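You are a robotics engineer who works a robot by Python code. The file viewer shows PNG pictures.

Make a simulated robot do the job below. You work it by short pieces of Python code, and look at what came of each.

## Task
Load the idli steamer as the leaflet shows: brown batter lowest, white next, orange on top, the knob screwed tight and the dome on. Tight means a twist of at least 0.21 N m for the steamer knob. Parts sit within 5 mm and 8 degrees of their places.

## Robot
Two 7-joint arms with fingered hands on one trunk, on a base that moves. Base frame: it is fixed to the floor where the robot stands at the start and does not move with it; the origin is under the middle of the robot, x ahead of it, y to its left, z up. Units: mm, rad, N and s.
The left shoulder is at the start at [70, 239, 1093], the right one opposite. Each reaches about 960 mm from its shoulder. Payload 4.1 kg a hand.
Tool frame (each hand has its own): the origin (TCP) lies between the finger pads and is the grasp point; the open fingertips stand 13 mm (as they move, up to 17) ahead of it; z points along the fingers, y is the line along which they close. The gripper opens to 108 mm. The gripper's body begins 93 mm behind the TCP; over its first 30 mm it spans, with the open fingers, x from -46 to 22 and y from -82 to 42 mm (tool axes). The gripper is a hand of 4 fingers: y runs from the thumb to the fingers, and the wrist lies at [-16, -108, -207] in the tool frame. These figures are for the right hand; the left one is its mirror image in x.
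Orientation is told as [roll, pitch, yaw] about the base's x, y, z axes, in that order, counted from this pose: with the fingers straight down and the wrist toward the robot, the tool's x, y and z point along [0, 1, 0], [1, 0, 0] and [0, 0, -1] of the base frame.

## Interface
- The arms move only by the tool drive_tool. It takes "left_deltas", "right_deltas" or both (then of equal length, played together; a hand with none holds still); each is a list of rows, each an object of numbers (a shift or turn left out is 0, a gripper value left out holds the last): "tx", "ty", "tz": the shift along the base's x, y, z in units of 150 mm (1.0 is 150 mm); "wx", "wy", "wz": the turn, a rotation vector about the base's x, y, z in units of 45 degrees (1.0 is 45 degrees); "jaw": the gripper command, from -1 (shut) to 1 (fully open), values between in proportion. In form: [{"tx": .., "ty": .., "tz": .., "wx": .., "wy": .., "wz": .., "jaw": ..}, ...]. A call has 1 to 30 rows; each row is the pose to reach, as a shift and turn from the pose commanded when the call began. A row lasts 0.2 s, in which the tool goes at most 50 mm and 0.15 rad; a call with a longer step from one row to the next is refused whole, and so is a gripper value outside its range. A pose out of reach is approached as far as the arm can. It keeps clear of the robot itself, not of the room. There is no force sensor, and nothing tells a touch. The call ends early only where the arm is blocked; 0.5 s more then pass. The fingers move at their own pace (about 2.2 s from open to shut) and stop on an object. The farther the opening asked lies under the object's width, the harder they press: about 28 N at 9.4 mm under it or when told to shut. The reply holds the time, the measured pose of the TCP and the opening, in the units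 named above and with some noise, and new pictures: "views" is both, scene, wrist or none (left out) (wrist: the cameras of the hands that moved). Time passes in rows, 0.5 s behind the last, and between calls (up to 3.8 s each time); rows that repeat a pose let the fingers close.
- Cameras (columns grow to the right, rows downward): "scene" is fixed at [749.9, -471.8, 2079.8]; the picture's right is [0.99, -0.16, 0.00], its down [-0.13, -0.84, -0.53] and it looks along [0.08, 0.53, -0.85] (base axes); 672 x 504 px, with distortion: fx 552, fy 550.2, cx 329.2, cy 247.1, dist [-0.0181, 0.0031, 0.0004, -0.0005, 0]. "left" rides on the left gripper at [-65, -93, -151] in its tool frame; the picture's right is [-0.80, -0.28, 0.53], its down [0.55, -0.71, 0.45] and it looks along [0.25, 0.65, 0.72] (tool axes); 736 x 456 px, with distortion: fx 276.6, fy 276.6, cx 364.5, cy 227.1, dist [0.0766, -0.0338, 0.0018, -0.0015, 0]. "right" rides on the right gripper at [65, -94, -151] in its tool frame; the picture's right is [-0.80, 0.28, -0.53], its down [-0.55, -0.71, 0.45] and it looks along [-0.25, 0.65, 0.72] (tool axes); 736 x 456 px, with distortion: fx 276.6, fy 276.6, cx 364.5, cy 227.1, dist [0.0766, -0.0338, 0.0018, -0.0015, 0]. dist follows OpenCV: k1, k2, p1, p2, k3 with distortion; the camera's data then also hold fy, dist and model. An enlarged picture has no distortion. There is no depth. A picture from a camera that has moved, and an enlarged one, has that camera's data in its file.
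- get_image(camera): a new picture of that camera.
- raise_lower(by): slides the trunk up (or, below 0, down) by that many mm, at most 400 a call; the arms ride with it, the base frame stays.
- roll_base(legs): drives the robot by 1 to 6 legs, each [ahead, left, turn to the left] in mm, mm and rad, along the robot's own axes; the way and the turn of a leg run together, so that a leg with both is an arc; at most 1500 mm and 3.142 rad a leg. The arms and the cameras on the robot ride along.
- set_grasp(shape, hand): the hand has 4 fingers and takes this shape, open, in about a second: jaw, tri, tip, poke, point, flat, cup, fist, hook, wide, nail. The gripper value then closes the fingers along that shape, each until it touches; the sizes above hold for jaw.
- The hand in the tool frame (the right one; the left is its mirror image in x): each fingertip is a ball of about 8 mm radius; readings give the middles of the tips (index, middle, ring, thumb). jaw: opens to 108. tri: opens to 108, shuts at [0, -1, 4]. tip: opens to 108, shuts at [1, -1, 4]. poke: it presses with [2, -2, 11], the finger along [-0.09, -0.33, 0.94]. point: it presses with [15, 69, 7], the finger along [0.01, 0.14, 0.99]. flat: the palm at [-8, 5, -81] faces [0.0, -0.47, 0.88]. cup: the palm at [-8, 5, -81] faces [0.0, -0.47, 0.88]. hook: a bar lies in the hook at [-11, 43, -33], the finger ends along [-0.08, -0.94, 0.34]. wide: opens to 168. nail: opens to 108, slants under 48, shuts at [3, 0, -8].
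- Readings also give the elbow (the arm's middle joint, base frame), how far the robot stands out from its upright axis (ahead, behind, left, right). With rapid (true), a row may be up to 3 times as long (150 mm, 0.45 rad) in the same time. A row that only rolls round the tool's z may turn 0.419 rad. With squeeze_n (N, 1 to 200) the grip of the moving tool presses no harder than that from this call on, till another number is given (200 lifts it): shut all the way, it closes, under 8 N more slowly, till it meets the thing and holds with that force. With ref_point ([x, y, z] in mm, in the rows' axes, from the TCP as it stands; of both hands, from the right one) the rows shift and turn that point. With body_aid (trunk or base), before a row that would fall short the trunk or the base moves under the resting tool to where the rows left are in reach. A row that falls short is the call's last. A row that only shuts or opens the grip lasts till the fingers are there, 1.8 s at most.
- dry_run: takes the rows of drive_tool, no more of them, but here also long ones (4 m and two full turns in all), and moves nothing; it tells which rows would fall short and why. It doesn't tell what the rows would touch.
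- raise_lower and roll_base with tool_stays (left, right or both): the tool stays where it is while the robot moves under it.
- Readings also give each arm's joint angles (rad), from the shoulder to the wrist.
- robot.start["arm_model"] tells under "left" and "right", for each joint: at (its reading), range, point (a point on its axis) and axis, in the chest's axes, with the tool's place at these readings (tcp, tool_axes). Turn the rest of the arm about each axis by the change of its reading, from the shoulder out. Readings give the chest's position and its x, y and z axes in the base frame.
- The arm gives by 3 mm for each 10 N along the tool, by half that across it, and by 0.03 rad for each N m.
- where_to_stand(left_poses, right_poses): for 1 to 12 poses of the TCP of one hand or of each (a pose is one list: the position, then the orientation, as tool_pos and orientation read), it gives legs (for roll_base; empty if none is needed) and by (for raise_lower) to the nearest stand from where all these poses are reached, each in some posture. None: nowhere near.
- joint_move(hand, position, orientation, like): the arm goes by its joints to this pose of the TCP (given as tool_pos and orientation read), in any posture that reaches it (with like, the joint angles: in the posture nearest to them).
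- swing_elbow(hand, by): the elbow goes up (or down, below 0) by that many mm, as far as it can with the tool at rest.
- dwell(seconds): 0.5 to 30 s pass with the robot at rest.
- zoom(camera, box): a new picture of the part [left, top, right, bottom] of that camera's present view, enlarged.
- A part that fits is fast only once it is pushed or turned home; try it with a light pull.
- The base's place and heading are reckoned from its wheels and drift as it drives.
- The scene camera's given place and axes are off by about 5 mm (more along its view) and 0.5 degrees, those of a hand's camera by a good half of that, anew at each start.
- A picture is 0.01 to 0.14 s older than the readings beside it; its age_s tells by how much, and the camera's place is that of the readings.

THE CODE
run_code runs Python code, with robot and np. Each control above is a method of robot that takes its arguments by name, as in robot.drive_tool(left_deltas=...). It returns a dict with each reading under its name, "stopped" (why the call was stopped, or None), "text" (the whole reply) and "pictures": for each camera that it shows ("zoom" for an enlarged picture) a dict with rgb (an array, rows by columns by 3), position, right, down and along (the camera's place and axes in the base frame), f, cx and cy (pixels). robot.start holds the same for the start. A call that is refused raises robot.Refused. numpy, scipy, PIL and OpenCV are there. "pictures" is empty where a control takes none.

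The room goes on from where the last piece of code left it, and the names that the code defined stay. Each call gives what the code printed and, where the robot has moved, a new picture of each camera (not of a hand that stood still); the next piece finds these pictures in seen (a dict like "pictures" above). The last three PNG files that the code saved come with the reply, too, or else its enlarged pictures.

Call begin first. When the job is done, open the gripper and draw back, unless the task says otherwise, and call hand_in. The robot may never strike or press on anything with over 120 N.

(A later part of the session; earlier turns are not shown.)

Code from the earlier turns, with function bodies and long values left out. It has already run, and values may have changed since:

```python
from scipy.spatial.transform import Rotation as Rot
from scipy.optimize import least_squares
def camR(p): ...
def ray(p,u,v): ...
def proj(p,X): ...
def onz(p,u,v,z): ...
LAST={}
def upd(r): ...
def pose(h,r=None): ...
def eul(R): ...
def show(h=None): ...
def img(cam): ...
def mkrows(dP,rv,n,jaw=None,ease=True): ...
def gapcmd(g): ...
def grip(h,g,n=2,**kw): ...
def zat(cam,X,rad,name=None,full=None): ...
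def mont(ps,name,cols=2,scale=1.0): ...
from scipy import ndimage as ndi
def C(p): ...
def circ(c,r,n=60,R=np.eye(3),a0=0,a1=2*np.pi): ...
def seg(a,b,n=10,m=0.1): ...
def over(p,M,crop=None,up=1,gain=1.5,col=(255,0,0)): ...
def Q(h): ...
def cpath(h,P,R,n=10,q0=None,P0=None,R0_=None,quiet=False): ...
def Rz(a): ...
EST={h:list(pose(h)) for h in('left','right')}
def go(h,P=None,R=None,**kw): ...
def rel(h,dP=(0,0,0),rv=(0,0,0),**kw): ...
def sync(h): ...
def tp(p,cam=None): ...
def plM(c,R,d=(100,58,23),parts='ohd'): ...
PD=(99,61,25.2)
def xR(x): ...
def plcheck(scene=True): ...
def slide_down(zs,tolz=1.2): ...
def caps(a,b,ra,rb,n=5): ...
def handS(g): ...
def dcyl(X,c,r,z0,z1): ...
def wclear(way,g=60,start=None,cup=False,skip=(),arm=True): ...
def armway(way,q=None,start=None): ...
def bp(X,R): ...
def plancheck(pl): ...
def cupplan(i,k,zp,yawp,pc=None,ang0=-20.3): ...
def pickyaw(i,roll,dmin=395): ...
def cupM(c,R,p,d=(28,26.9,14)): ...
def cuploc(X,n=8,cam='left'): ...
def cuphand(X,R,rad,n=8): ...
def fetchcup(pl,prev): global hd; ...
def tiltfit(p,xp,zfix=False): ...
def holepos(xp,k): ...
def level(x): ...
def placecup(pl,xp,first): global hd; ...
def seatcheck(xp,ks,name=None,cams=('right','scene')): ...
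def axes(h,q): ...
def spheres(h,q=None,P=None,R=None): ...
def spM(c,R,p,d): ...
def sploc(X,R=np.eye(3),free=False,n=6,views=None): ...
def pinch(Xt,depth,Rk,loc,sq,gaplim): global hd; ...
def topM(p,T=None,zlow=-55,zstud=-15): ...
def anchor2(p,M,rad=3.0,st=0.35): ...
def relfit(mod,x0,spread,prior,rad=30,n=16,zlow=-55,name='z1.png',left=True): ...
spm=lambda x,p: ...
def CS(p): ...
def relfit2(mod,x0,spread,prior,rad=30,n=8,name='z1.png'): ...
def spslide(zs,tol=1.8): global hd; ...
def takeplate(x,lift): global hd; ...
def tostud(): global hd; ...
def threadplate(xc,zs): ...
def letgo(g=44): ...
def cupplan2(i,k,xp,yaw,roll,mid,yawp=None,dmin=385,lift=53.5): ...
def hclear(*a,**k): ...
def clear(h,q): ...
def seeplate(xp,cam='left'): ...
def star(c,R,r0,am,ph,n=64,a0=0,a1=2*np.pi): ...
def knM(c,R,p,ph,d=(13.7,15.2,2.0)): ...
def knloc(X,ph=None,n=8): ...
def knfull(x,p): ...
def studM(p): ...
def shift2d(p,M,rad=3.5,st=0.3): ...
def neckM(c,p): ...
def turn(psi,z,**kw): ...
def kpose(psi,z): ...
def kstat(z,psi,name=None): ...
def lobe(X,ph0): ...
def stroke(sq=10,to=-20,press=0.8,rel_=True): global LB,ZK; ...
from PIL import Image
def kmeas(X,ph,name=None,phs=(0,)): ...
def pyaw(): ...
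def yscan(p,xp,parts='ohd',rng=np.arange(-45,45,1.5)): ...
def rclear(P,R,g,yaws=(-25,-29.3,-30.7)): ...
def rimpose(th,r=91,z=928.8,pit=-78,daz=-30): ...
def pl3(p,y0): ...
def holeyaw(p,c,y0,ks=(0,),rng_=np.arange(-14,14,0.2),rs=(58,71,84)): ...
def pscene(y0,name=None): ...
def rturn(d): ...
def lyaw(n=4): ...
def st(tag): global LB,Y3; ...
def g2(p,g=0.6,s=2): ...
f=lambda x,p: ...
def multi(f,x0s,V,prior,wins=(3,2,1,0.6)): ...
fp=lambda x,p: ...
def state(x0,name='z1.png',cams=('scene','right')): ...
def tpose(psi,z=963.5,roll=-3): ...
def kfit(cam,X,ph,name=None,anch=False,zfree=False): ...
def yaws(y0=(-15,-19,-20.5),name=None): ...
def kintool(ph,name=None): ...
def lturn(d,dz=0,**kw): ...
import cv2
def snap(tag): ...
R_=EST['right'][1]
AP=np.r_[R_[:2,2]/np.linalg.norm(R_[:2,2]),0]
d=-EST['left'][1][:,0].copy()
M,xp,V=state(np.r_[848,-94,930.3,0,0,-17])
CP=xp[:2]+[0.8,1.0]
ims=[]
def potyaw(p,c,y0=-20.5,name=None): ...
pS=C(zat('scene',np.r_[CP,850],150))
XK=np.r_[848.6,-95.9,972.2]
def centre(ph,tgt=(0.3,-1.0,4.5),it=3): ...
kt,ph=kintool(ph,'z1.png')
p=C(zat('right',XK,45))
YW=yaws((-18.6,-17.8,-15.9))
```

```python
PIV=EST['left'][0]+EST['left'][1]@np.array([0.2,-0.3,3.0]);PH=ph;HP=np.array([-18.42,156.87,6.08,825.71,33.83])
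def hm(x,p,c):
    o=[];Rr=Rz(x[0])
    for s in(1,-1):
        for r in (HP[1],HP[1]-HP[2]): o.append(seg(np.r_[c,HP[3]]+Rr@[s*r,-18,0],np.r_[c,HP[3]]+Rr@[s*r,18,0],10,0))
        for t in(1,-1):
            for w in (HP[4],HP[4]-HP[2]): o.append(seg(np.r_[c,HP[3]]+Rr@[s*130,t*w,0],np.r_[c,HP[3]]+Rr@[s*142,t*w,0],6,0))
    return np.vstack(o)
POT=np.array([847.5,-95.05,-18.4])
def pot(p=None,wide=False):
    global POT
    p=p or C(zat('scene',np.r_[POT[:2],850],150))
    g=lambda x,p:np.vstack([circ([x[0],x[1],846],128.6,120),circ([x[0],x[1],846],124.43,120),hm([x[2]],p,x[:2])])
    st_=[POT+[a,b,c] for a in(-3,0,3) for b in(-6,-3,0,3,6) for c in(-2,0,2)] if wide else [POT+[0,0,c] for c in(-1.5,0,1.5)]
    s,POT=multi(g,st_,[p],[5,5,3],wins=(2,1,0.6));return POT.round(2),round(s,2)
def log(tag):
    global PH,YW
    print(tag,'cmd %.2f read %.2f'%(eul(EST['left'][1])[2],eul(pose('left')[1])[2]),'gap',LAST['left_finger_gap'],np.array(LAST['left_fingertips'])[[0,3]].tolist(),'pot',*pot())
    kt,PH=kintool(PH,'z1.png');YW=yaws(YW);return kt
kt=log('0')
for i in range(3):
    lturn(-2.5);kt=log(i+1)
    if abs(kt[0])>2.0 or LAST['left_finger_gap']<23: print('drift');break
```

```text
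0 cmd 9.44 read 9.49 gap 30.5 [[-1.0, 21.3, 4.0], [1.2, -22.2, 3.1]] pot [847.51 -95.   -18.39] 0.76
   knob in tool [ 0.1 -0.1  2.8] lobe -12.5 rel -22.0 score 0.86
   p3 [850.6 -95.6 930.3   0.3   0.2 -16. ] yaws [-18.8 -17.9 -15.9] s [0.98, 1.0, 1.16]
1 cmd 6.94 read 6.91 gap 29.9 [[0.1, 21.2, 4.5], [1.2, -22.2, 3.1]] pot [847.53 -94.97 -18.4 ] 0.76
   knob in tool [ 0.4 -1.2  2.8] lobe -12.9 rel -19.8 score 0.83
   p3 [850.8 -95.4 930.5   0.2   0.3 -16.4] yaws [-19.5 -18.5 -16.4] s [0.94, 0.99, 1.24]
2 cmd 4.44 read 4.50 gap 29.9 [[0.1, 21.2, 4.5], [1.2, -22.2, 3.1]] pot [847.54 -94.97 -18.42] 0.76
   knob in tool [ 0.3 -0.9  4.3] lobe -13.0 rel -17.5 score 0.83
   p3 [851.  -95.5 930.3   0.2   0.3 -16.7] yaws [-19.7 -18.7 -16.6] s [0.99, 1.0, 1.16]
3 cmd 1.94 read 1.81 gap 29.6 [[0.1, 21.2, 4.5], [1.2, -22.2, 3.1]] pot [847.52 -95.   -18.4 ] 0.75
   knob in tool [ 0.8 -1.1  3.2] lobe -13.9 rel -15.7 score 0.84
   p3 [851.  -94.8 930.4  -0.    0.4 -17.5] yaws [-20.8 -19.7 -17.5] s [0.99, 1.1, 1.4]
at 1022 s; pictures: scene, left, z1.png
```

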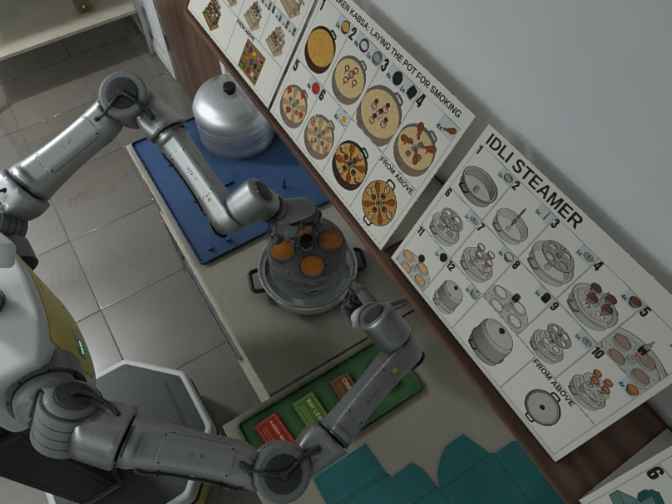

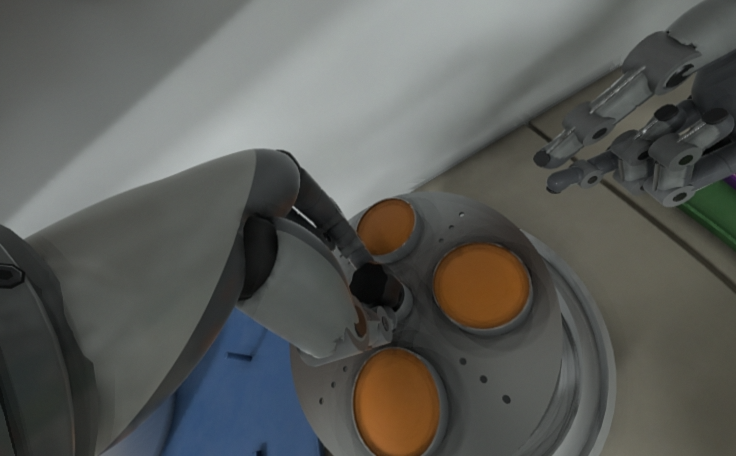

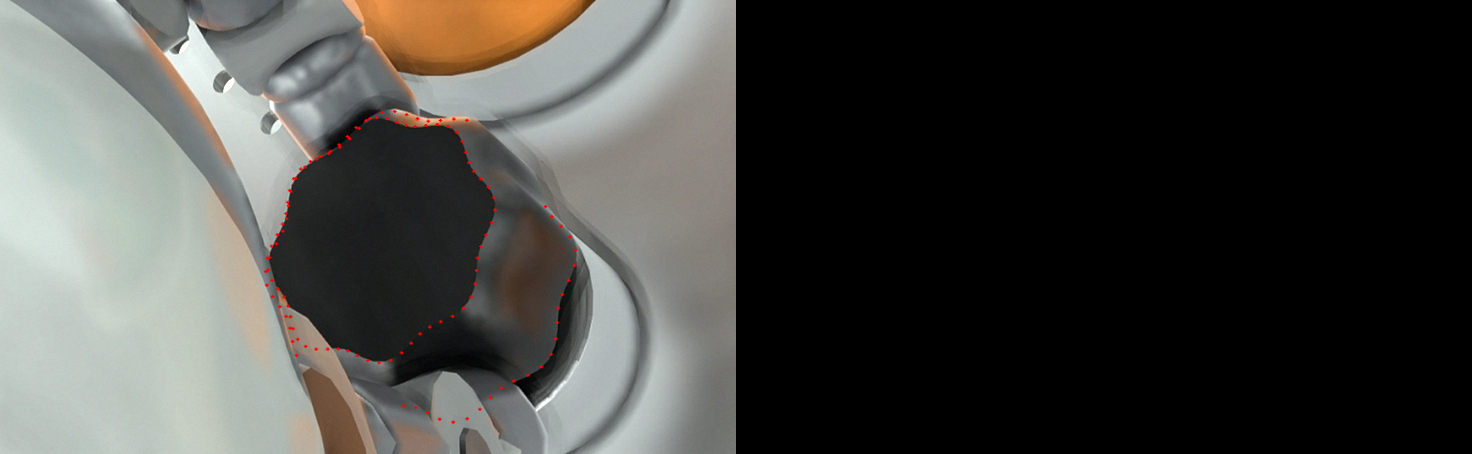

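```python
def shot():
    a=[C(img('left')) for i in range(3)];p=dict(a[0]);p['rgb']=np.mean([x['rgb'].astype(np.float32) for x in a],0)
    p['pose']=pose('left');p['q']=Q('left').copy();p['sc']=C(zat('scene',np.r_[PIV[:2]+[-55,-25],1080],85));return p
def handmove(a,b,name=None):
    ga,gb=[np.clip(255*(p['rgb'].mean(2)/255)**0.6,0,255).astype(np.uint8) for p in(a,b)]
    H,W=ga.shape;uu,vv=np.meshgrid(np.arange(0,W,4),np.arange(0,H,4));mask=np.zeros((H,W),np.uint8)
    for u,v in zip(uu.ravel(),vv.ravel()):
        o,d=ray(a,u,v)
        if d[2]>-0.15: continue
        X=o+d*(784-o[2])/d[2];ok=X[0]<1060
        for z,r in((784,140),(846,175),(930,110),(975,40)):
            Y=o+d*(z-o[2])/d[2];ok&=np.hypot(*(Y[:2]-PIV[:2]))>r
        if ok: mask[v:v+4,u:u+4]=255
    cv2.fillPoly(mask,[np.array([(0,200),(130,160),(260,135),(320,160),(400,270),(400,350),(300,375),(235,320),(140,456),(0,456)])],0)
    if LAST['right_shape']=='tip':
        Pm,Rm=pose('right');S=handS(20).copy();S[:,0]*=-1
        for s_ in S:
            X=Pm+Rm@s_[:3];dd=(X-a['position'])@a['along']
            if dd>50: cv2.circle(mask,tuple(int(v) for v in np.clip(proj(a,X)[0],-2000,2000)),int(a['f']*(s_[3]+14)/dd*1.5),0,-1)
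    pts=cv2.goodFeaturesToTrack(ga,150,0.01,7,mask=mask,blockSize=7)
    p2,st_,er=cv2.calcOpticalFlowPyrLK(ga,gb,pts,None,winSize=(17,17),maxLevel=2,criteria=(3,50,0.001))
    A=pts[st_[:,0]==1,0].astype(float);B=p2[st_[:,0]==1,0].astype(float)
    X=np.array([onz(a,u,v,786) for u,v in A]);c=a['pose'][0]
    def res(x): return (proj(a,(X-c-x[:3])@Rot.from_rotvec(np.radians(x[3:])).as_matrix()+c)-proj(a,X)-(B-A)).ravel()
    r=least_squares(lambda x:np.r_[res(x),x[:3]*0.1,x[3:5]*0.3],np.zeros(6),loss='cauchy',f_scale=0.1)
    print('   hand moved',r.x[:3].round(2),'deg',r.x[3:].round(3),'n',len(A),'med %.2f'%np.median(np.abs(res(r.x))),'| readings',(b['pose'][0]-a['pose'][0]).round(1),np.degrees(Rot.from_matrix(b['pose'][1]@a['pose'][1].T).as_rotvec()).round(2))
    if name:
        im=cv2.cvtColor(ga,cv2.COLOR_GRAY2RGB)
        for p_,q_ in zip(A,B): cv2.circle(im,tuple(int(v) for v in p_),2,(255,0,0),-1);cv2.line(im,tuple(int(v) for v in p_),tuple(int(v) for v in p_+(q_-p_)*20),(0,255,0),1)
        Image.fromarray(im).resize((1472,912)).save(name)
    return r.x
A0=shot();grip('left',40,n=1);grip('left',40,n=2);A1=shot()
handmove(A0,A1,'z2.png');print(A0['q'],A1['q']);kt=log('released')
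```

```text
hand moved [0.03 0.93 0.35] deg [-0.15  0.08  0.06] n 12 med 0.51 | readings [-0.5 -0.1  0. ] [ 0.05  0.12 -0.11]
[ 1.85  0.6  -1.71  1.8   1.14 -1.16  1.8 ] [ 1.85  0.6  -1.71  1.8   1.14 -1.16  1.8 ]
released cmd 1.94 read 1.69 gap 40.8 [[0.0, 27.6, 3.7], [2.5, -28.3, 3.4]] pot [847.54 -95.02 -18.42] 0.77
   knob in tool [ 0.9 -0.8  3.5] lobe -13.6 rel -15.3 score 0.91
   p3 [850.3 -94.9 930.4   0.1   0.1 -17.3] yaws [-20.1 -19.2 -17.2] s [1.0, 1.12, 1.51]
at 1024 s; pictures: scene, left, z2.png, z1.png
```

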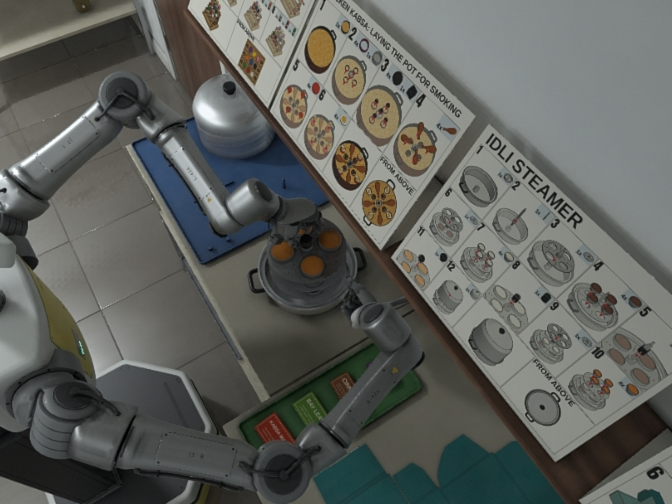

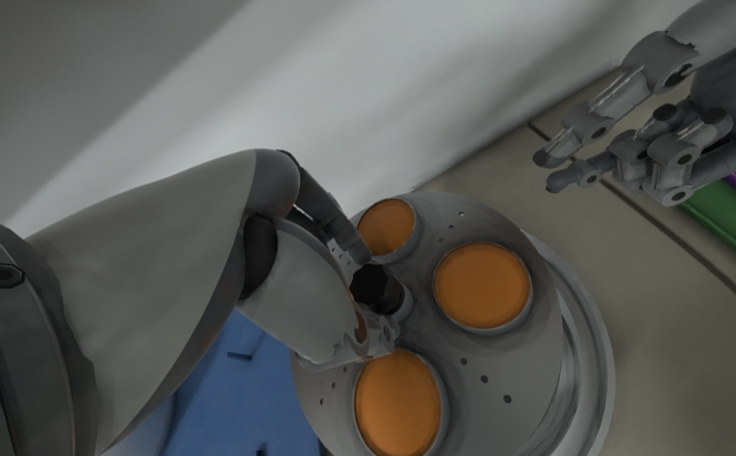

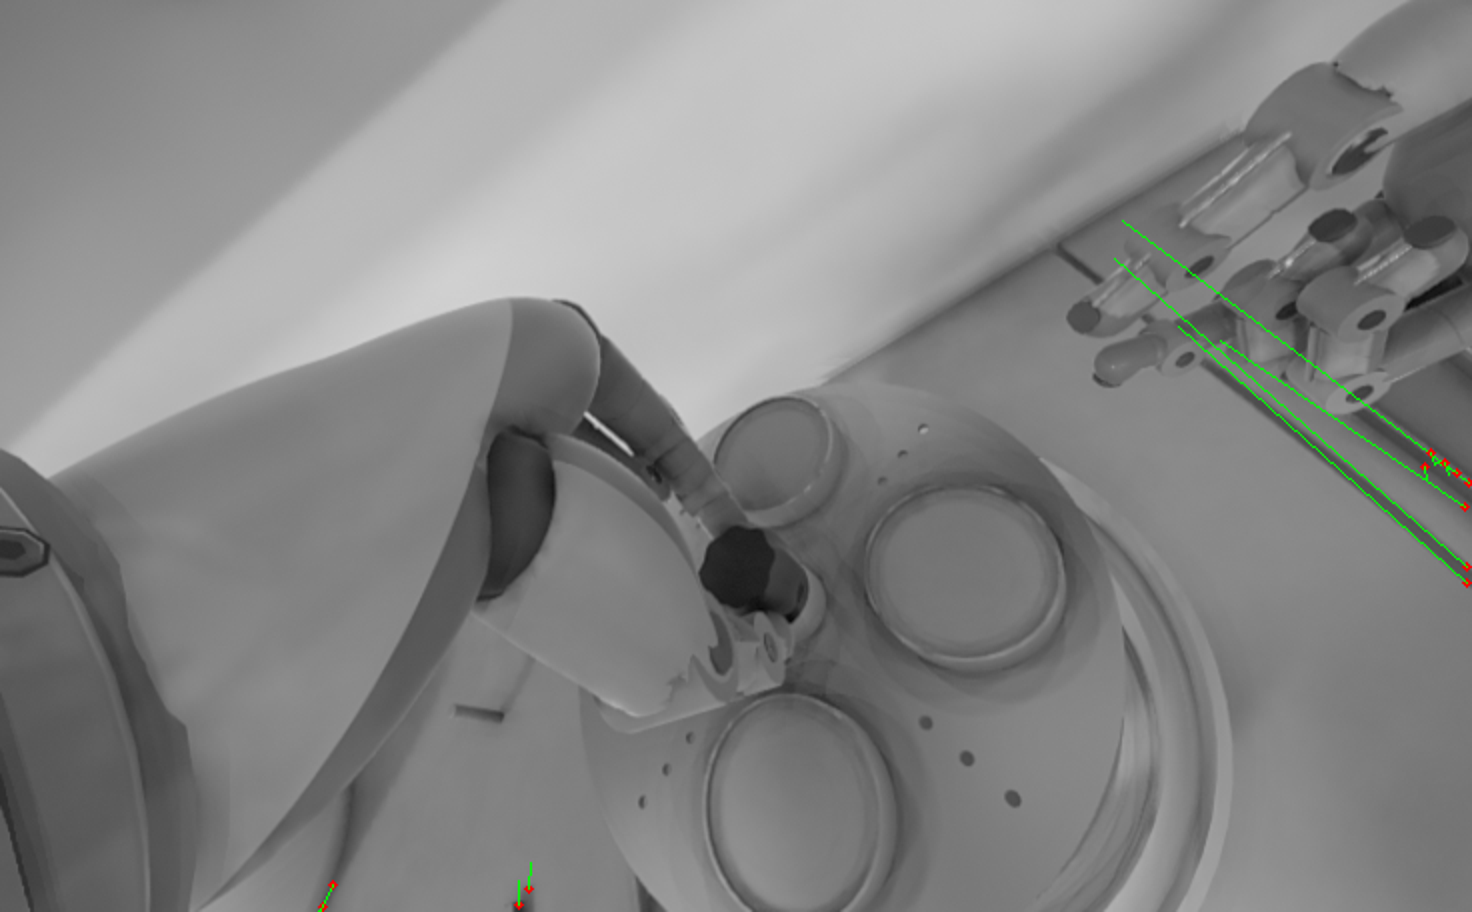

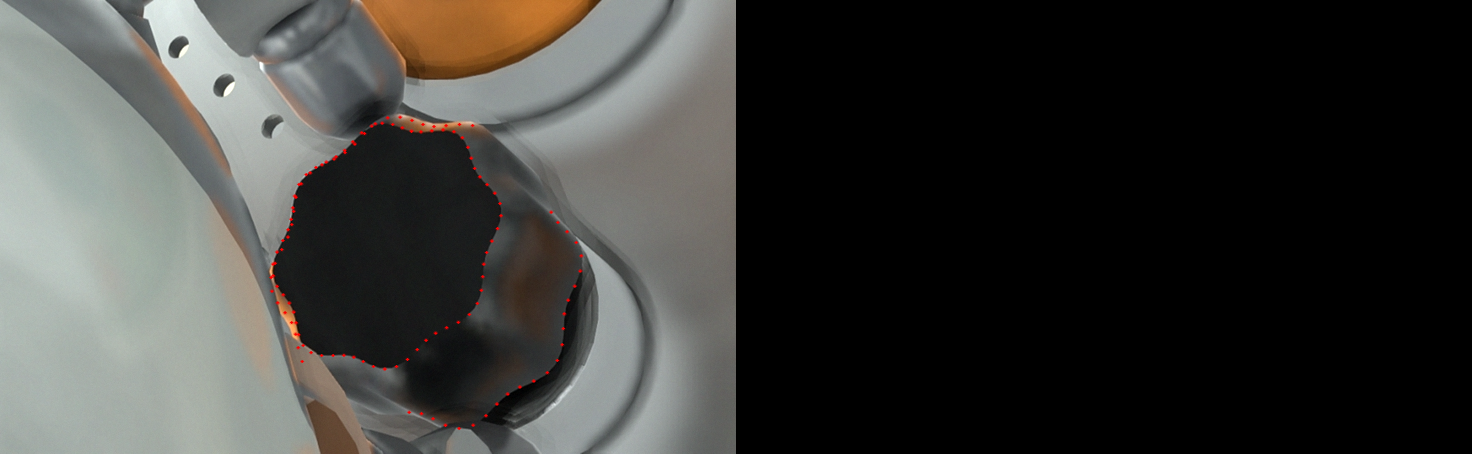

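```python
_RC={}
def rays_cam(p):
    H,W=p['rgb'].shape[:2];key=(p['cam'],H,W,round(p['f'],1))
    if key not in _RC:
        R=camR(p);D=np.zeros((H//8+2,W//8+2,3))
        for i in range(D.shape[0]):
            for j in range(D.shape[1]): D[i,j]=ray(p,j*8,i*8)[1]@R
        vv,uu=np.mgrid[:H,:W];_RC[key]=np.stack([ndi.map_coordinates(D[...,k],[vv/8,uu/8],order=1) for k in range(3)],-1)
    D=_RC[key]@camR(p).T;return D/np.linalg.norm(D,axis=2,keepdims=True)
def handmove(a,b,name=None,useright=True):
    ga,gb=[ndi.gaussian_filter(np.log(np.asarray(p['rgb'],float).mean(2)+10),1.0) for p in(a,b)]
    ga,gb=[g-ndi.gaussian_filter(g,6) for g in(ga,gb)]
    H,W=ga.shape;D=rays_cam(a);o=a['position']
    with np.errstate(all='ignore'):
        t=np.where(D[...,2]<-0.05,(785-o[2])/D[...,2],1e4);tw=np.where(D[...,0]>0.02,(1072-o[0])/D[...,0],1e4)
        ok=(t<tw+40);t=np.minimum(t,tw);X=o+D*t[...,None];ok&=(X[...,0]>595)
        for z,r in((784,140),(835,170),(890,108),(945,108),(975,40)):
            Y=o+D*((z-o[2])/D[...,2])[...,None];ok&=~((np.hypot(Y[...,0]-PIV[0],Y[...,1]-PIV[1])<r)&(D[...,2]<0))
    Pm,Rm=pose('right');S=handS(LAST['right_finger_gap']).copy();S[:,0]*=-1;rh=np.zeros((H,W),bool)
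    for s_ in S:
        c=Pm+Rm@s_[:3]-o;tt=D@c;m=(np.linalg.norm(c)**2-tt**2<(s_[3]+5)**2)&(tt>0);t=np.where(m,np.minimum(t,tt-s_[3]*0.5),t);rh|=m
    ok=(ok|rh) if useright else (ok&~ndi.binary_dilation(rh,iterations=10))
    m=np.ones((H,W),np.uint8);cv2.fillPoly(m,[np.array([(0,195),(130,155),(260,130),(320,155),(410,270),(410,355),(300,385),(238,330),(150,456),(0,456)])],0);ok&=m>0
    ok[:4]=ok[-4:]=False;ok[:,:4]=ok[:,-4:]=False
    gy,gx=np.gradient(ga);ok&=np.hypot(gx,gy)>0.008
    v,u=np.nonzero(ok);X=o+D[v,u]*t[v,u,None];c=a['pose'][0];p0=proj(a,X)
    J=np.stack([(proj(a,(X-c-e[:3])@Rot.from_rotvec(np.radians(e[3:])).as_matrix()+c)-p0)/0.05 for e in np.eye(6)*0.05],-1)
    x=np.zeros(6);A=gx[v,u,None]*J[:,0]+gy[v,u,None]*J[:,1];W0=np.diag([.05,.05,.05,.2,.2,.0])**2
    for it in range(25):
        d=J@x;r=ndi.map_coordinates(gb,[v+d[:,1],u+d[:,0]],order=3 if it>19 else 1)-ga[v,u];s=1.5*np.median(np.abs(r));w=1/(1+(r/(2.5*s))**2)
        Hh=(A*w[:,None]).T@A;x=x-np.linalg.solve(Hh+W0*0.01,(A*w[:,None]).T@r+W0@x*0.01)
    sd=np.sqrt(np.diag(np.linalg.inv(Hh)))*s*3.5
    print('   hand moved mm',x[:3].round(2),'deg',x[3:].round(3),'yaw sd %.3f'%sd[5],'n',len(u),'| readings',(b['pose'][0]-a['pose'][0]).round(1),np.degrees(Rot.from_matrix(b['pose'][1]@a['pose'][1].T).as_rotvec()).round(2))
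    if name:
        im=np.clip(255*(np.asarray(a['rgb'],float)/255)**0.6,0,255).astype(np.uint8);im[v,u,0]=(255*w).astype(np.uint8);im[v,u,2]=(255*(1-w)).astype(np.uint8);Image.fromarray(im).save(name)
    return x
handmove(A0,A1,'z1.png');handmove(A0,A1,useright=False);A2=shot();handmove(A1,A2)
```

```text
   hand moved mm [-0.4  -0.08 -0.03] deg [-0.    0.06 -0.06] yaw sd 0.003 n 35197 | readings [-0.5 -0.1  0. ] [ 0.05  0.12 -0.11]
   hand moved mm [-0.33 -0.31 -0.08] deg [ 0.03  0.05 -0.03] yaw sd 0.004 n 9957 | readings [-0.5 -0.1  0. ] [ 0.05  0.12 -0.11]
   hand moved mm [ 0. -0. -0.] deg [ 0.  0. -0.] yaw sd 0.001 n 35279 | readings [0. 0. 0.] [0. 0. 0.]
at 1024 s; pictures: z1.png
```

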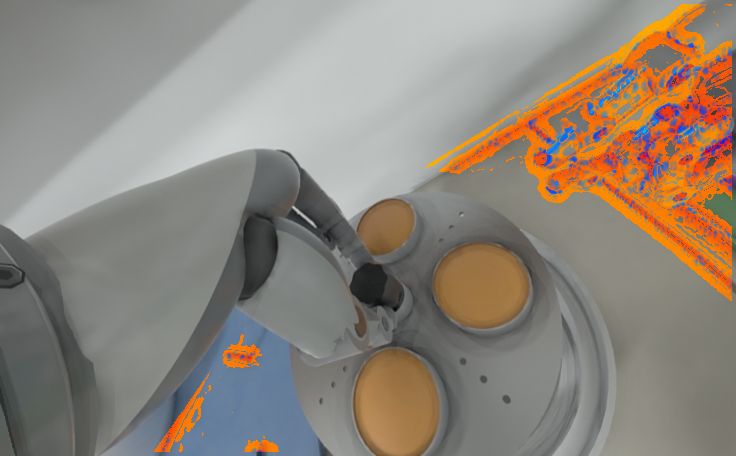

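```python
def rows_turn(d,n,jaw):
    P0,R0_=EST['left'];c=np.r_[PIV[:2],P0[2]];rows=[]
    for s in np.linspace(0,1,n+1)[1:]:
        P=c+Rz(d*s)@(P0-c);rows.append(mkrows(P-P0,np.radians([0,0,d*s]),1,jaw)[0])
    return rows,(P,Rz(d)@R0_)
def quick(d,sq,g=20,n=None):
    global PH,YW
    n=n or max(1,int(np.ceil(abs(d)/8)));rows,end=rows_turn(d,n,gapcmd(g));t0=LAST['clock']
    r=robot.drive_tool(left_deltas=[{'jaw':gapcmd(g)}]+rows,squeeze_n=sq,views='wrist');upd(r);EST['left']=list(end)
    a=C(tp(r['pictures']['left'],'left'));a['pose']=pose('left');ft=np.array(LAST['left_fingertips'])[[0,3]].tolist();gp=LAST['left_finger_gap'];t1=LAST['clock']
    grip('left',40,n=1);b=shot()
    print('quick',d,sq,'dt',round(t1-t0,1),'gap',gp,ft,r['stopped']);handmove(a,b,useright=False);handmove(a,b)
    kt=log('  after');return a,b,kt
def setup(off=0.0,k=None):
    global PIV,PH
    y=eul(EST['left'][1])[2];v=PH+22.5+off;v=v+45*(np.round((12-v)/45) if k is None else k)
    lturn(v-y);kt,PH=centre(PH,(0.2,-0.6,3.5));PIV=EST['left'][0]+EST['left'][1]@kt;return kt
setup();grip('left',35,n=1)
a,b,kt=quick(-15,16)
g2(a,0.6,2).crop((550,380,1000,760)).save('z2.png')
```

```text
knob in tool [ 1.1 -1.5  2.5] lobe -13.4 rel -21.9 score 0.88
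   knob in tool [-0.8 -0.5  3.9] lobe -13.4 rel -21.9 score 0.92
   knob in tool [-1.9 -0.6  2.5] lobe -13.3 rel -21.8 score 0.91
   knob in tool [ 1.8 -0.6  4.7] lobe -13.6 rel -22.1 score 0.88
quick -15 16 dt 1.3 gap 27.1 [[0.4, 19.3, 4.5], [1.0, -20.7, 3.0]] None
   hand moved mm [-0.35 -0.56 -0.09] deg [-0.08  0.04 -0.06] yaw sd 0.004 n 12869 | readings [-0.2 -0.3  0. ] [-0.07 -0.11  0.  ]
   hand moved mm [-0.17 -0.12 -0.22] deg [-0.17  0.08 -0.08] yaw sd 0.003 n 39304 | readings [-0.2 -0.3  0. ] [-0.07 -0.11  0.  ]
  after cmd -6.11 read -6.04 gap 42.4 [[0.0, 27.3, 3.5], [2.5, -28.6, 2.9]] pot [847.54 -94.98 -18.39] 0.76
   knob in tool [5.  0.4 5.9] lobe -17.8 rel -11.7 score 0.85
   p3 [849.9 -94.7 930.4   0.2  -0.  -20.7] yaws [-23.4 -23.  -20.9] s [0.85, 0.71, 1.34]
at 1030 s; pictures: scene, left, z1.png, z2.png
```

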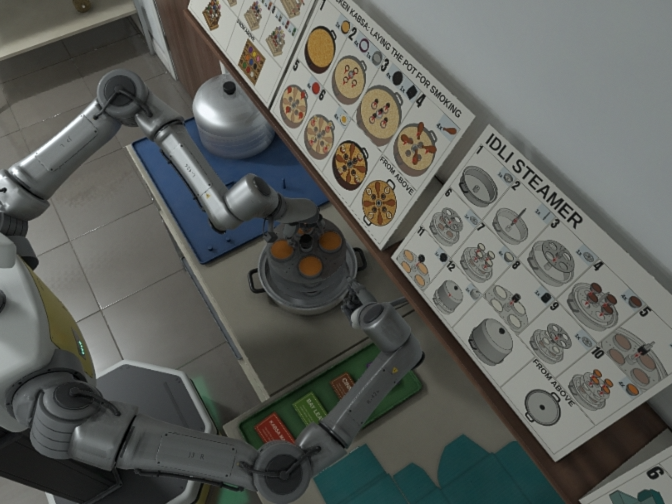

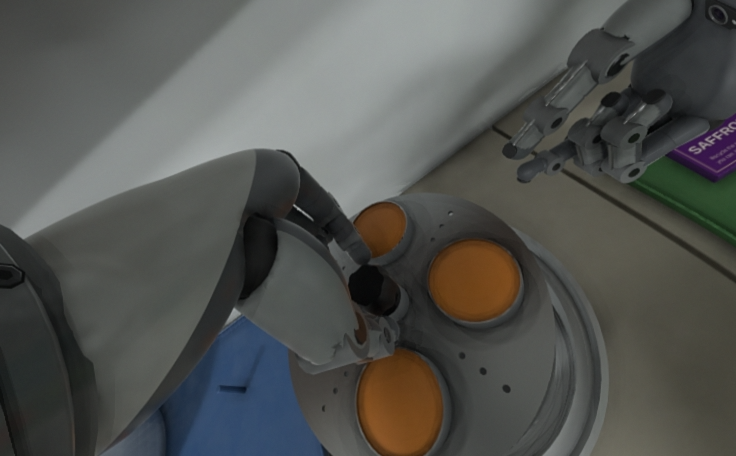

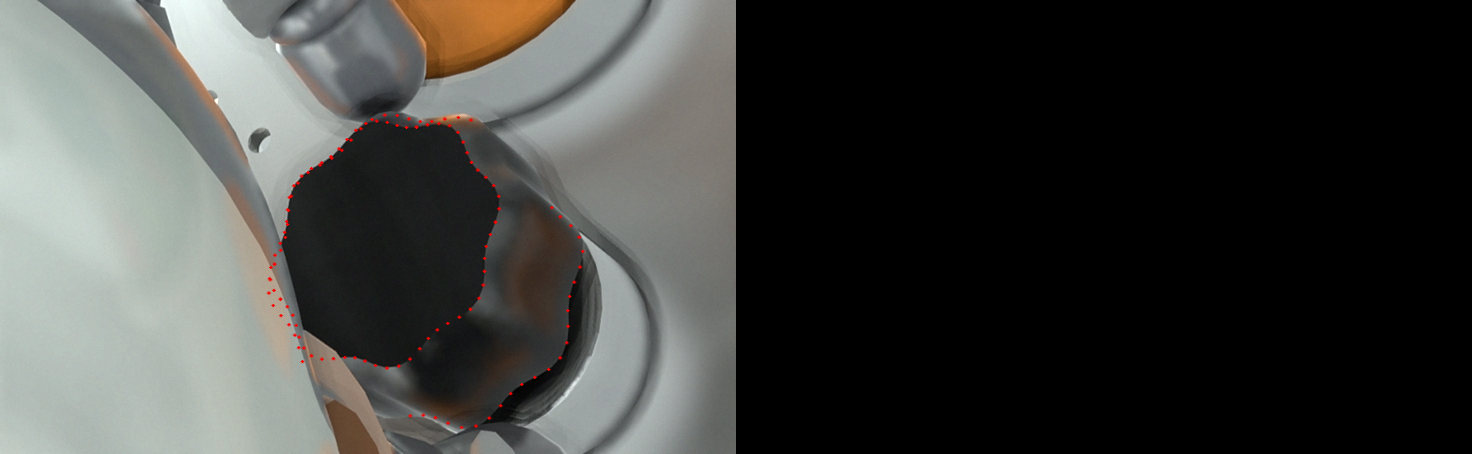

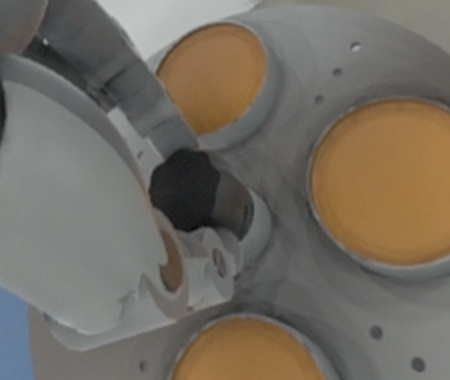

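```python
CP=np.array([850.0,-95.0]);sync('right')
P,R=rimpose(-65.9,r=84,z=929.0,daz=-33);AP=np.r_[R[:2,2]/np.linalg.norm(R[:2,2]),0]
print(rclear(P,R,15,(-23.4,-23,-20.9)),cpath('right',P,R)[1:])
go('right',P-35*AP,R,step=12);go('right',P,R,step=8);show('right');print(P)
fx=lambda x,p:plM(x[:3],xR(x),PD,'od')
X3=np.r_[849,-95,930.3,0,0,-20.9]
def p3(name=None):
    global X3
    pS=C(zat('scene',np.r_[X3[:2],890],150));s,x=multi(fx,[np.r_[X3[:2]+[a,b],928.2,0,0,X3[5]+y] for a,b in((0,0),(0,3),(0,-3)) for y in(-2,2)],[pS],[5,5,0.05,3,3,5]);X3=x
    print('   p3 scene',x.round(2),'%.2f'%s,'pot',*pot(pS))
    if name: mont([over(pS,fx(x,pS),None,1,1.7)],name)
    return x
def rgap(name=None):
    p=C(zat('right',np.r_[CP+[15,-35],925],100));s,x=multi(fx,[np.r_[CP,930.5,0,0,X3[5]+d] for d in(-2,0,2)],[p],[3,3,3,1.5,1.5,3])
    Pm,Rm=pose('right');ft=np.array(LAST['right_fingertips'])[[0,3]]@Rm.T+Pm;loc=(ft-x[:3])@xR(x)
    print('   rcam p3',x.round(1),'%.2f'%s,'balls r',np.hypot(loc[:,0],loc[:,1]).round(1),'z',loc[:,2].round(1),'gap',LAST['right_finger_gap']);return loc
p3();loc=rgap()
grip('right',9,n=1,squeeze_n=5);p3();loc=rgap()
p=C(zat('left',np.r_[885,-172,930],35));g2(p,0.6,1.3).save('z1.png');p=C(zat('right',np.r_[885,-172,930],35));g2(p,0.6,1.3).rotate(180).save('z2.png')
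```

```text
right path clear [ 68. 117.  88.  67.] ikerr 0.000 q [ 0.98  0.86 -0.74  1.21 -1.33  1.3  -1.05]
{'p1': 52.7, 'c1': 54.4, 'p2': 9.5, 'c2': 26.8, 'p3': 4.7, 'c3': 21.7, 'pot': 45.3, 'knob': 56.1} (array([ 68., 117.,  88.,  67.]), np.float64(6.360078488424407e-06))
right [ 884.7  -175.64  929.1 ] [ -0.29  77.86 -99.6 ] gap 15.1 tip q [ 0.98  0.87 -0.74  1.23 -1.33  1.3  -1.04] elb [ 547.19 -505.49 1018.5 ]
[ 884.03 -175.37  928.97]
   p3 scene [848.6  -93.54 928.2    1.06   0.11 -21.3 ] 0.60 pot [847.57 -94.98 -18.45] 0.72
   rcam p3 [848.4 -94.  929.9   0.2  -0.1 -21. ] 0.58 balls r [87.9 84.3] z [-17.2  14.7] gap 15.1
   p3 scene [848.69 -93.02 928.2    0.5    0.13 -20.91] 0.62 pot [847.58 -94.92 -18.41] 0.72
   rcam p3 [848.4 -93.8 929.9   0.1  -0.1 -20.8] 0.56 balls r [88.4 84.5] z [-13.9  11.3] gap 6.9
at 1033 s; pictures: scene, right, z1.png, z2.png
```

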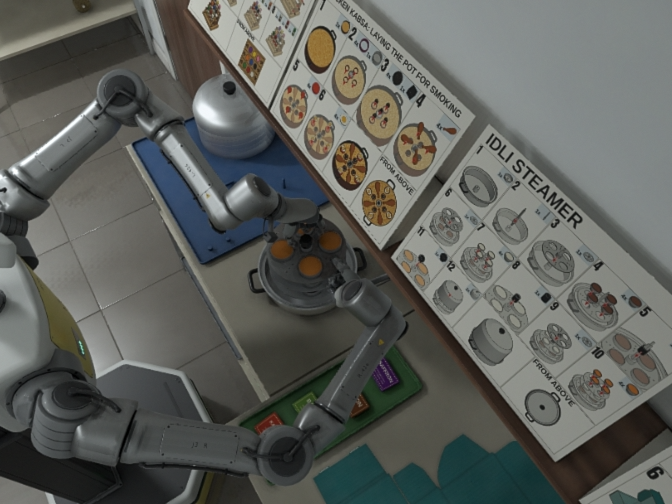

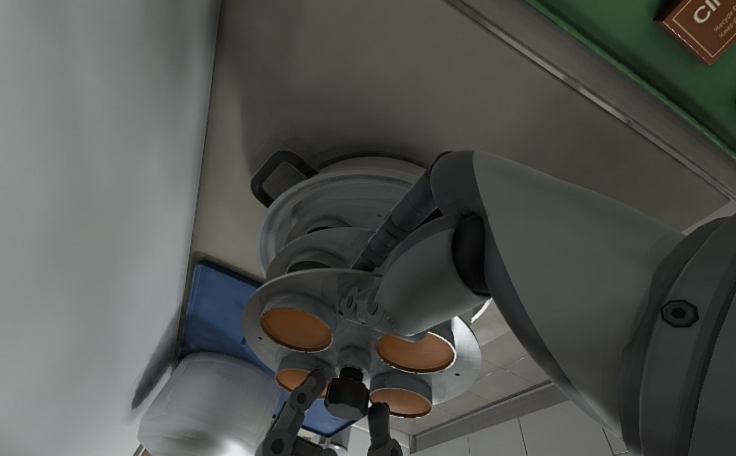

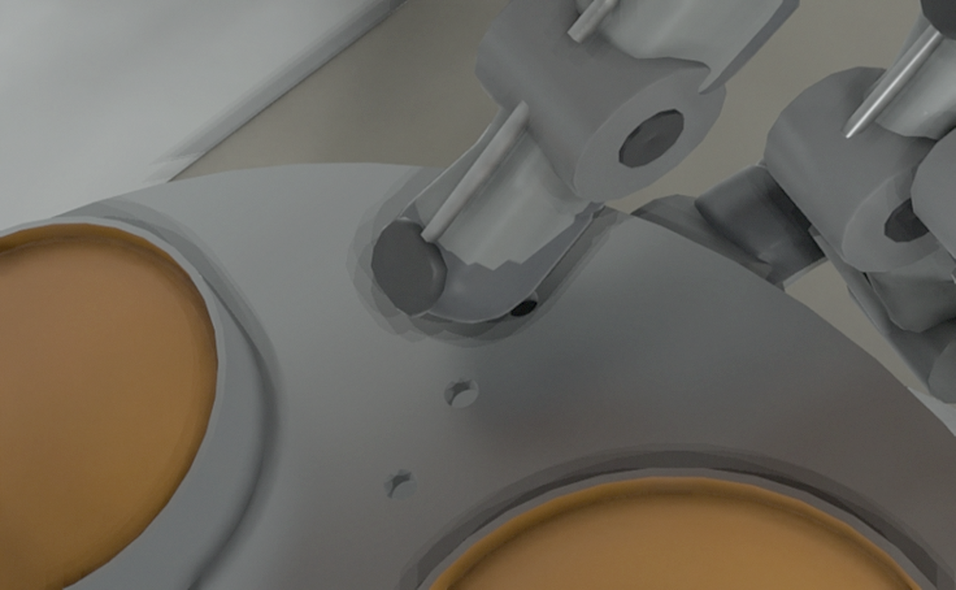

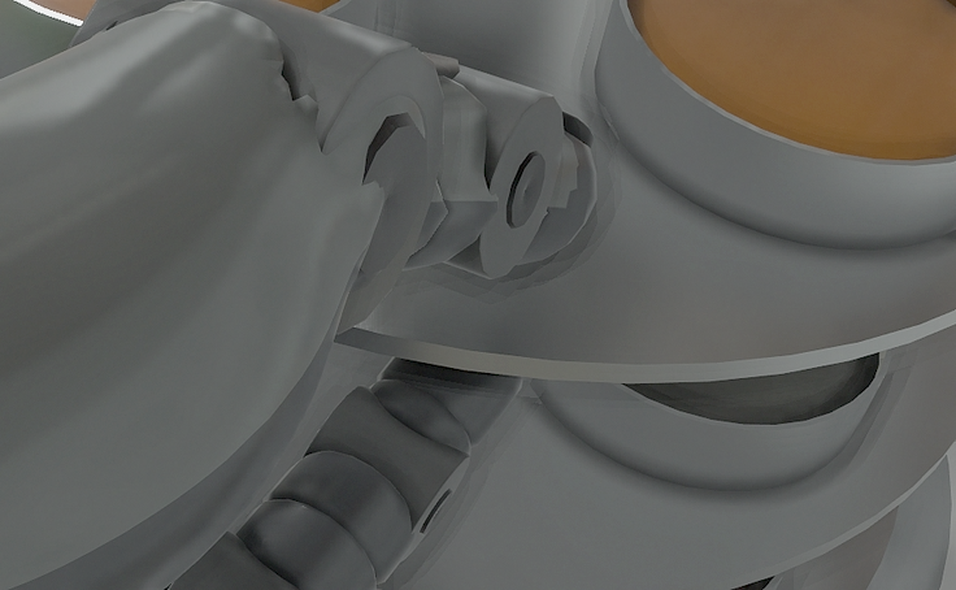

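```python
grip('right',0,n=1,squeeze_n=5);p3();loc=rgap();print(LAST['clock'],LAST['right_fingertips'])
if abs(X3[1]+93.3)<2:
    upd(robot.dwell(seconds=2.0));p3('z1.png');loc=rgap();kt,PH=kintool(PH)
```

```text
p3 scene [848.31 -91.76 928.2   -0.31  -0.12 -20.4 ] 0.71 pot [847.57 -94.91 -18.37] 0.72
   rcam p3 [849.2 -93.9 930.8   0.1   0.5 -19.5] 0.53 balls r [88.6 83.9] z [-6.3  6.9] gap 0.0
1034.5 [[3.2, 4.3, 3.4], [-9.1, -3.7, -56.2], [-27.6, -6.9, -63.6], [0.7, -9.4, 4.5]]
   p3 scene [848.39 -92.04 928.2   -0.23  -0.03 -20.85] 0.68 pot [847.55 -94.95 -18.42] 0.73
   rcam p3 [848.6 -93.6 930.3  -0.3  -0.2 -20.9] 0.59 balls r [89.2 86.4] z [-6.8  5.8] gap 0.0
   knob in tool [ 5.9 -0.3  5.8] lobe -17.4 rel -11.4 score 0.76
at 1037 s; pictures: scene, right, z1.png
```

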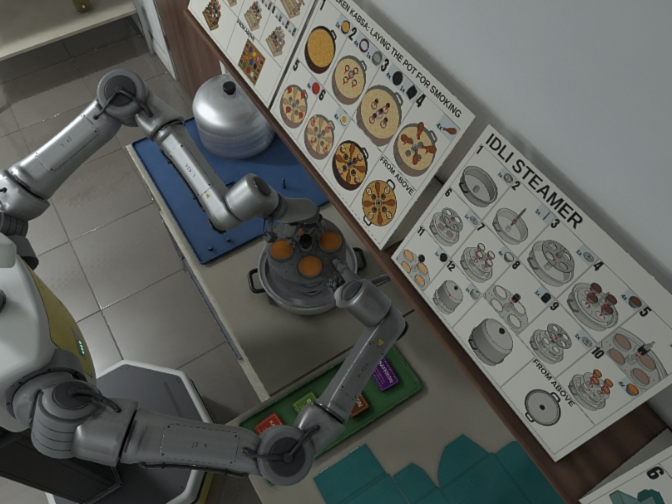

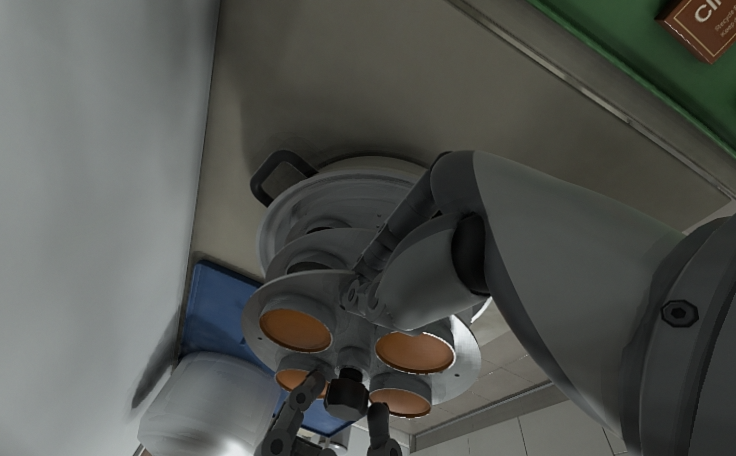

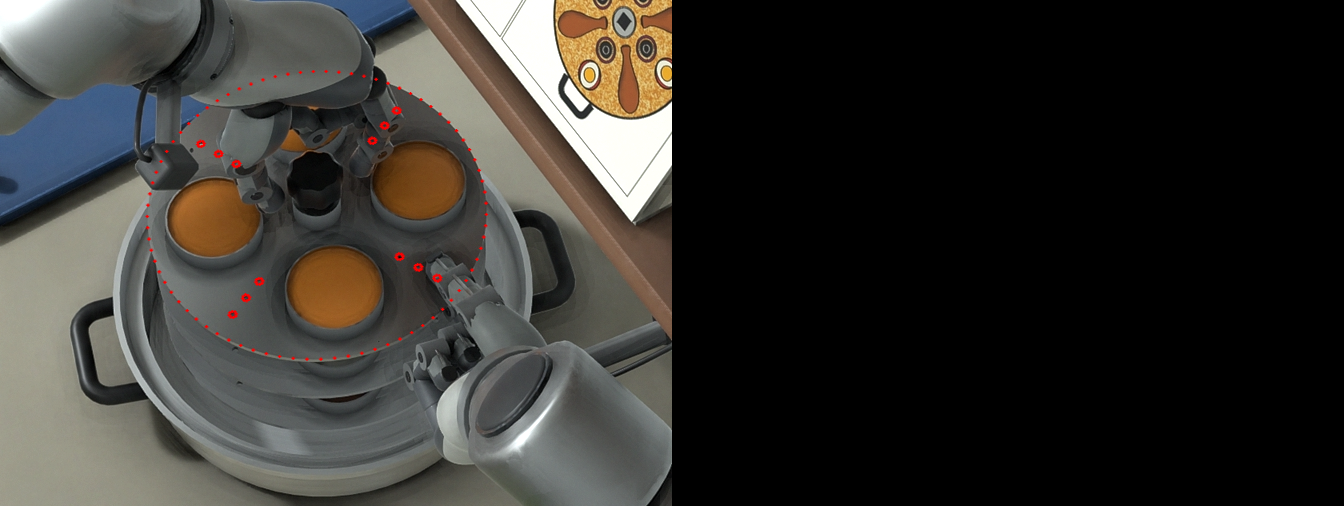

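```python
CP=np.array([848.6,-94.2]);sync('right')
rturn(4.5);X3[5]+=4.5;p3();loc=rgap();kt,PH=kintool(PH+4)
grip('right',0,n=1,squeeze_n=10);p3('z2.png');loc=rgap();print(LAST['right_fingertips'])
def rp1(y0,name=None):
    p=C(zat('right',np.r_[CP+[15,-35],900],100));s,x=multi(fx,[np.r_[CP,930.5,0,0,X3[5]+d] for d in(-2,0,2)],[p],[3,3,3,0.5,0.5,3])
    y,s=holeyaw(p,x[:3]+[0,0,-87.3],y0,rs=(71,84),rng_=np.arange(-7,7,0.2));print('   p1 yaw %.1f (%.2f)'%(y,s))
    if name: g2(p,0.6,1.3).rotate(180).save(name)
    return y
Y1=rp1(-19,'z1.png')
```

```text
p3 scene [849.83 -92.98 928.2    0.53   0.39 -17.66] 0.63 pot [847.54 -94.98 -18.41] 0.73
   rcam p3 [849.5 -93.4 931.4  -0.4   0.3 -17.7] 0.62 balls r [89.1 85.2] z [-9.3  4.8] gap 0.0
   knob in tool [6.  2.6 6.4] lobe -14.2 rel -8.1 score 0.79
   p3 scene [850.26 -92.1  928.2   -0.34   0.67 -16.99] 0.68 pot [847.57 -94.99 -18.43] 0.74
   rcam p3 [849.6 -93.6 931.2  -0.5   0.4 -17.2] 0.62 balls r [87.  86.2] z [-7.7  4. ] gap 0.0
[[2.3, 2.7, 4.5], [-9.1, -3.1, -63.3], [-27.7, -5.5, -70.6], [1.0, -8.8, 2.2]]
   p1 yaw -20.7 (0.35)
at 1039 s; pictures: scene, right, z2.png, z1.png
```

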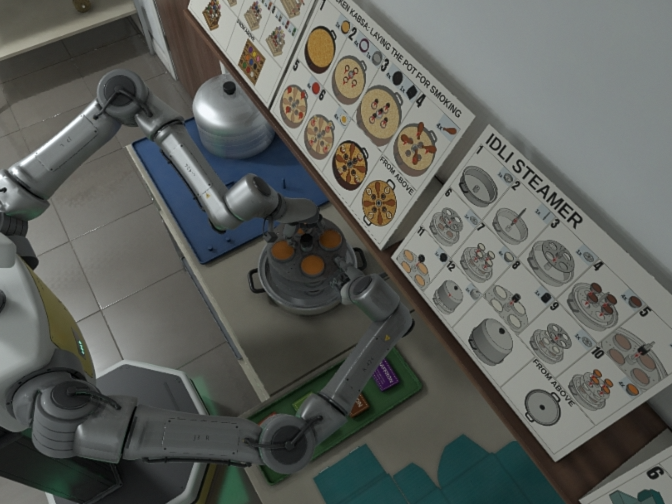

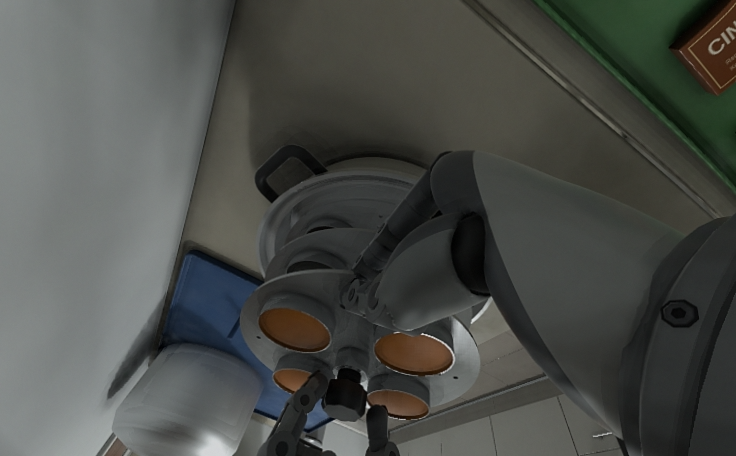

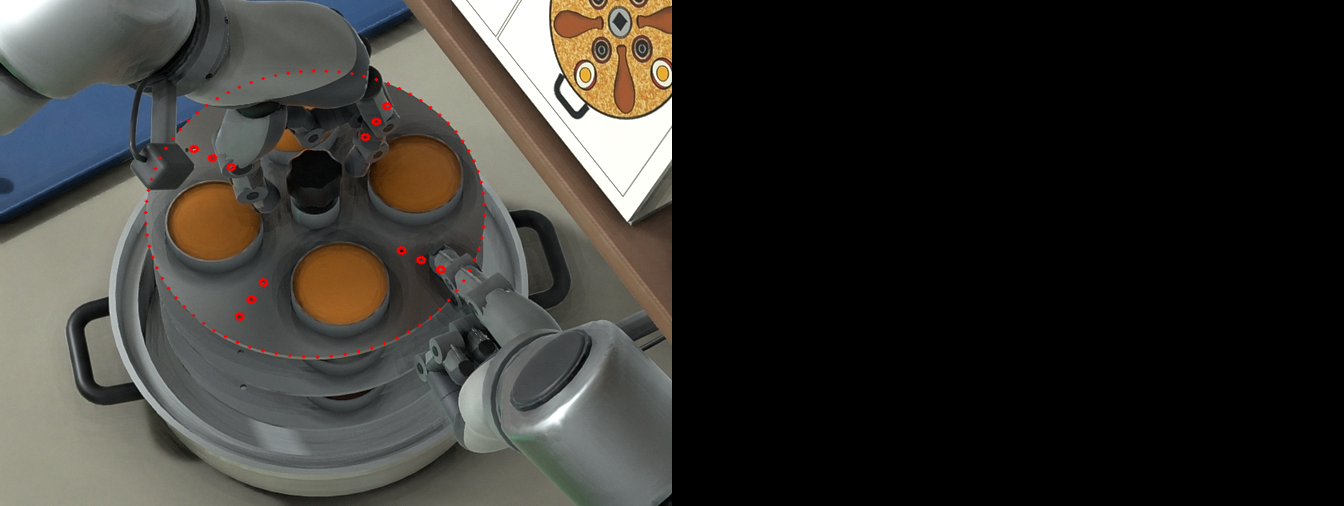

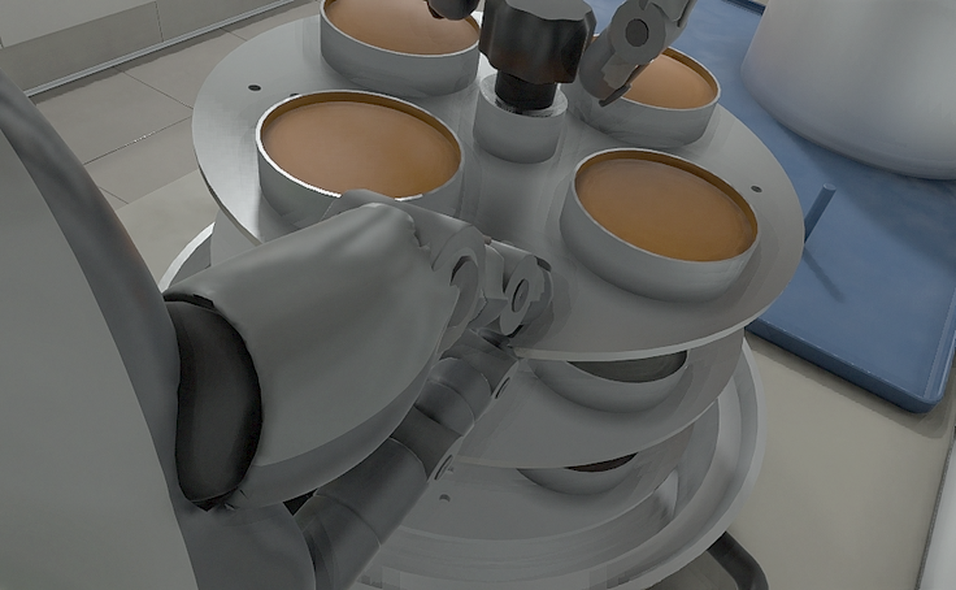

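```python
XK=np.r_[850.2,-94.5,972.2]
def centre(ph,tgt=(0.0,-0.6,3.8),it=6):
    for i in range(it):
        kt,ph=kintool(ph);e=kt-np.array(tgt);e[2]=np.clip(e[2],-2.5,2.5)
        if abs(e[0])<0.9 and abs(e[1])<1.3 and abs(e[2])<1.8: break
        rel('left',EST['left'][1]@e*(1.0 if np.linalg.norm(e)>3 else 0.7),free=False)
    else: kt,ph=kintool(ph)
    return kt,ph
def setup(off=0.0,k=None,tx=0.0):
    global PIV,PH
    y=eul(EST['left'][1])[2];v=PH+22.5+off;v=v+45*(np.round((10-v)/45) if k is None else k)
    kt,PH=kintool(PH);e=kt-np.array([tx,-0.6,3.8]);PIV=EST['left'][0]+EST['left'][1]@kt
    rel('left',EST['left'][1]@e,free=False)
    lturn(v-y+5);lturn(-5);kt,PH=centre(PH,(tx,-0.6,3.8));PIV=EST['left'][0]+EST['left'][1]@kt;return kt
def log(tag):
    global PH
    print(tag,'cmd %.2f read %.2f'%(eul(EST['left'][1])[2],eul(pose('left')[1])[2]),'gap',LAST['left_finger_gap'],'R tips',np.array(LAST['right_fingertips'])[[0,3]].tolist())
    kt,PH=kintool(PH,'z1.png');x=p3();l=lobe(np.r_[XK],PH);print('   knob - plate: %.1f (scene %.1f)'%(PH-x[5],l-x[5]));return kt
kt=setup();kt=log('before')
if abs(kt[0])<1.2:
    grip('left',35,n=1)
    a,b,kt=quick(-14,20,19)
    g2(a,0.6,2).crop((550,380,1000,760)).save('z2.png')
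```

```text
knob in tool [6.  2.7 6.6] lobe -14.2 rel -8.2 score 0.78
   knob in tool [-3.9 -3.2  2.4] lobe -13.8 rel -21.9 score 0.93
   knob in tool [-0.6 -1.3  4.2] lobe -14.1 rel -22.4 score 0.94
before cmd 8.31 read 8.28 gap 42.3 R tips [[2.7, 6.4, 4.9], [1.8, -6.9, 2.1]]
   knob in tool [-0.6 -1.3  4.2] lobe -14.0 rel -22.3 score 0.93
   p3 scene [850.63 -95.48 928.2    2.13   1.16 -17.57] 0.67 pot [847.57 -95.03 -18.41] 0.72
   knob - plate: 3.5 (scene 3.8)
quick -14 20 dt 2.3 gap 16.9 [[-0.3, 17.6, 4.4], [0.4, -17.9, 3.3]] None
   hand moved mm [ 1.83  2.07 -1.33] deg [-0.06  0.07  0.05] yaw sd 0.004 n 13124 | readings [ 0.8  2.4 -0.9] [-0.16  0.13 -0.  ]
   hand moved mm [ 1.23  1.87 -0.49] deg [ 0.06 -0.09  0.04] yaw sd 0.004 n 43067 | readings [ 0.8  2.4 -0.9] [-0.16  0.13 -0.  ]
  after cmd -5.69 read -5.70 gap 37.4 R tips [[1.9, 3.0, 4.0], [1.0, -6.4, 2.9]]
   knob in tool [ 0.8 -2.   2.4] lobe 0.5 rel 6.2 score 0.25
   p3 scene [850.71 -99.21 928.2    0.08   4.01 -19.18] 0.35 pot [847.84 -94.45 -18.6 ] 0.48
   knob - plate: 19.6 (scene 22.6)
at 1059 s; pictures: scene, left, z1.png, z2.png
```

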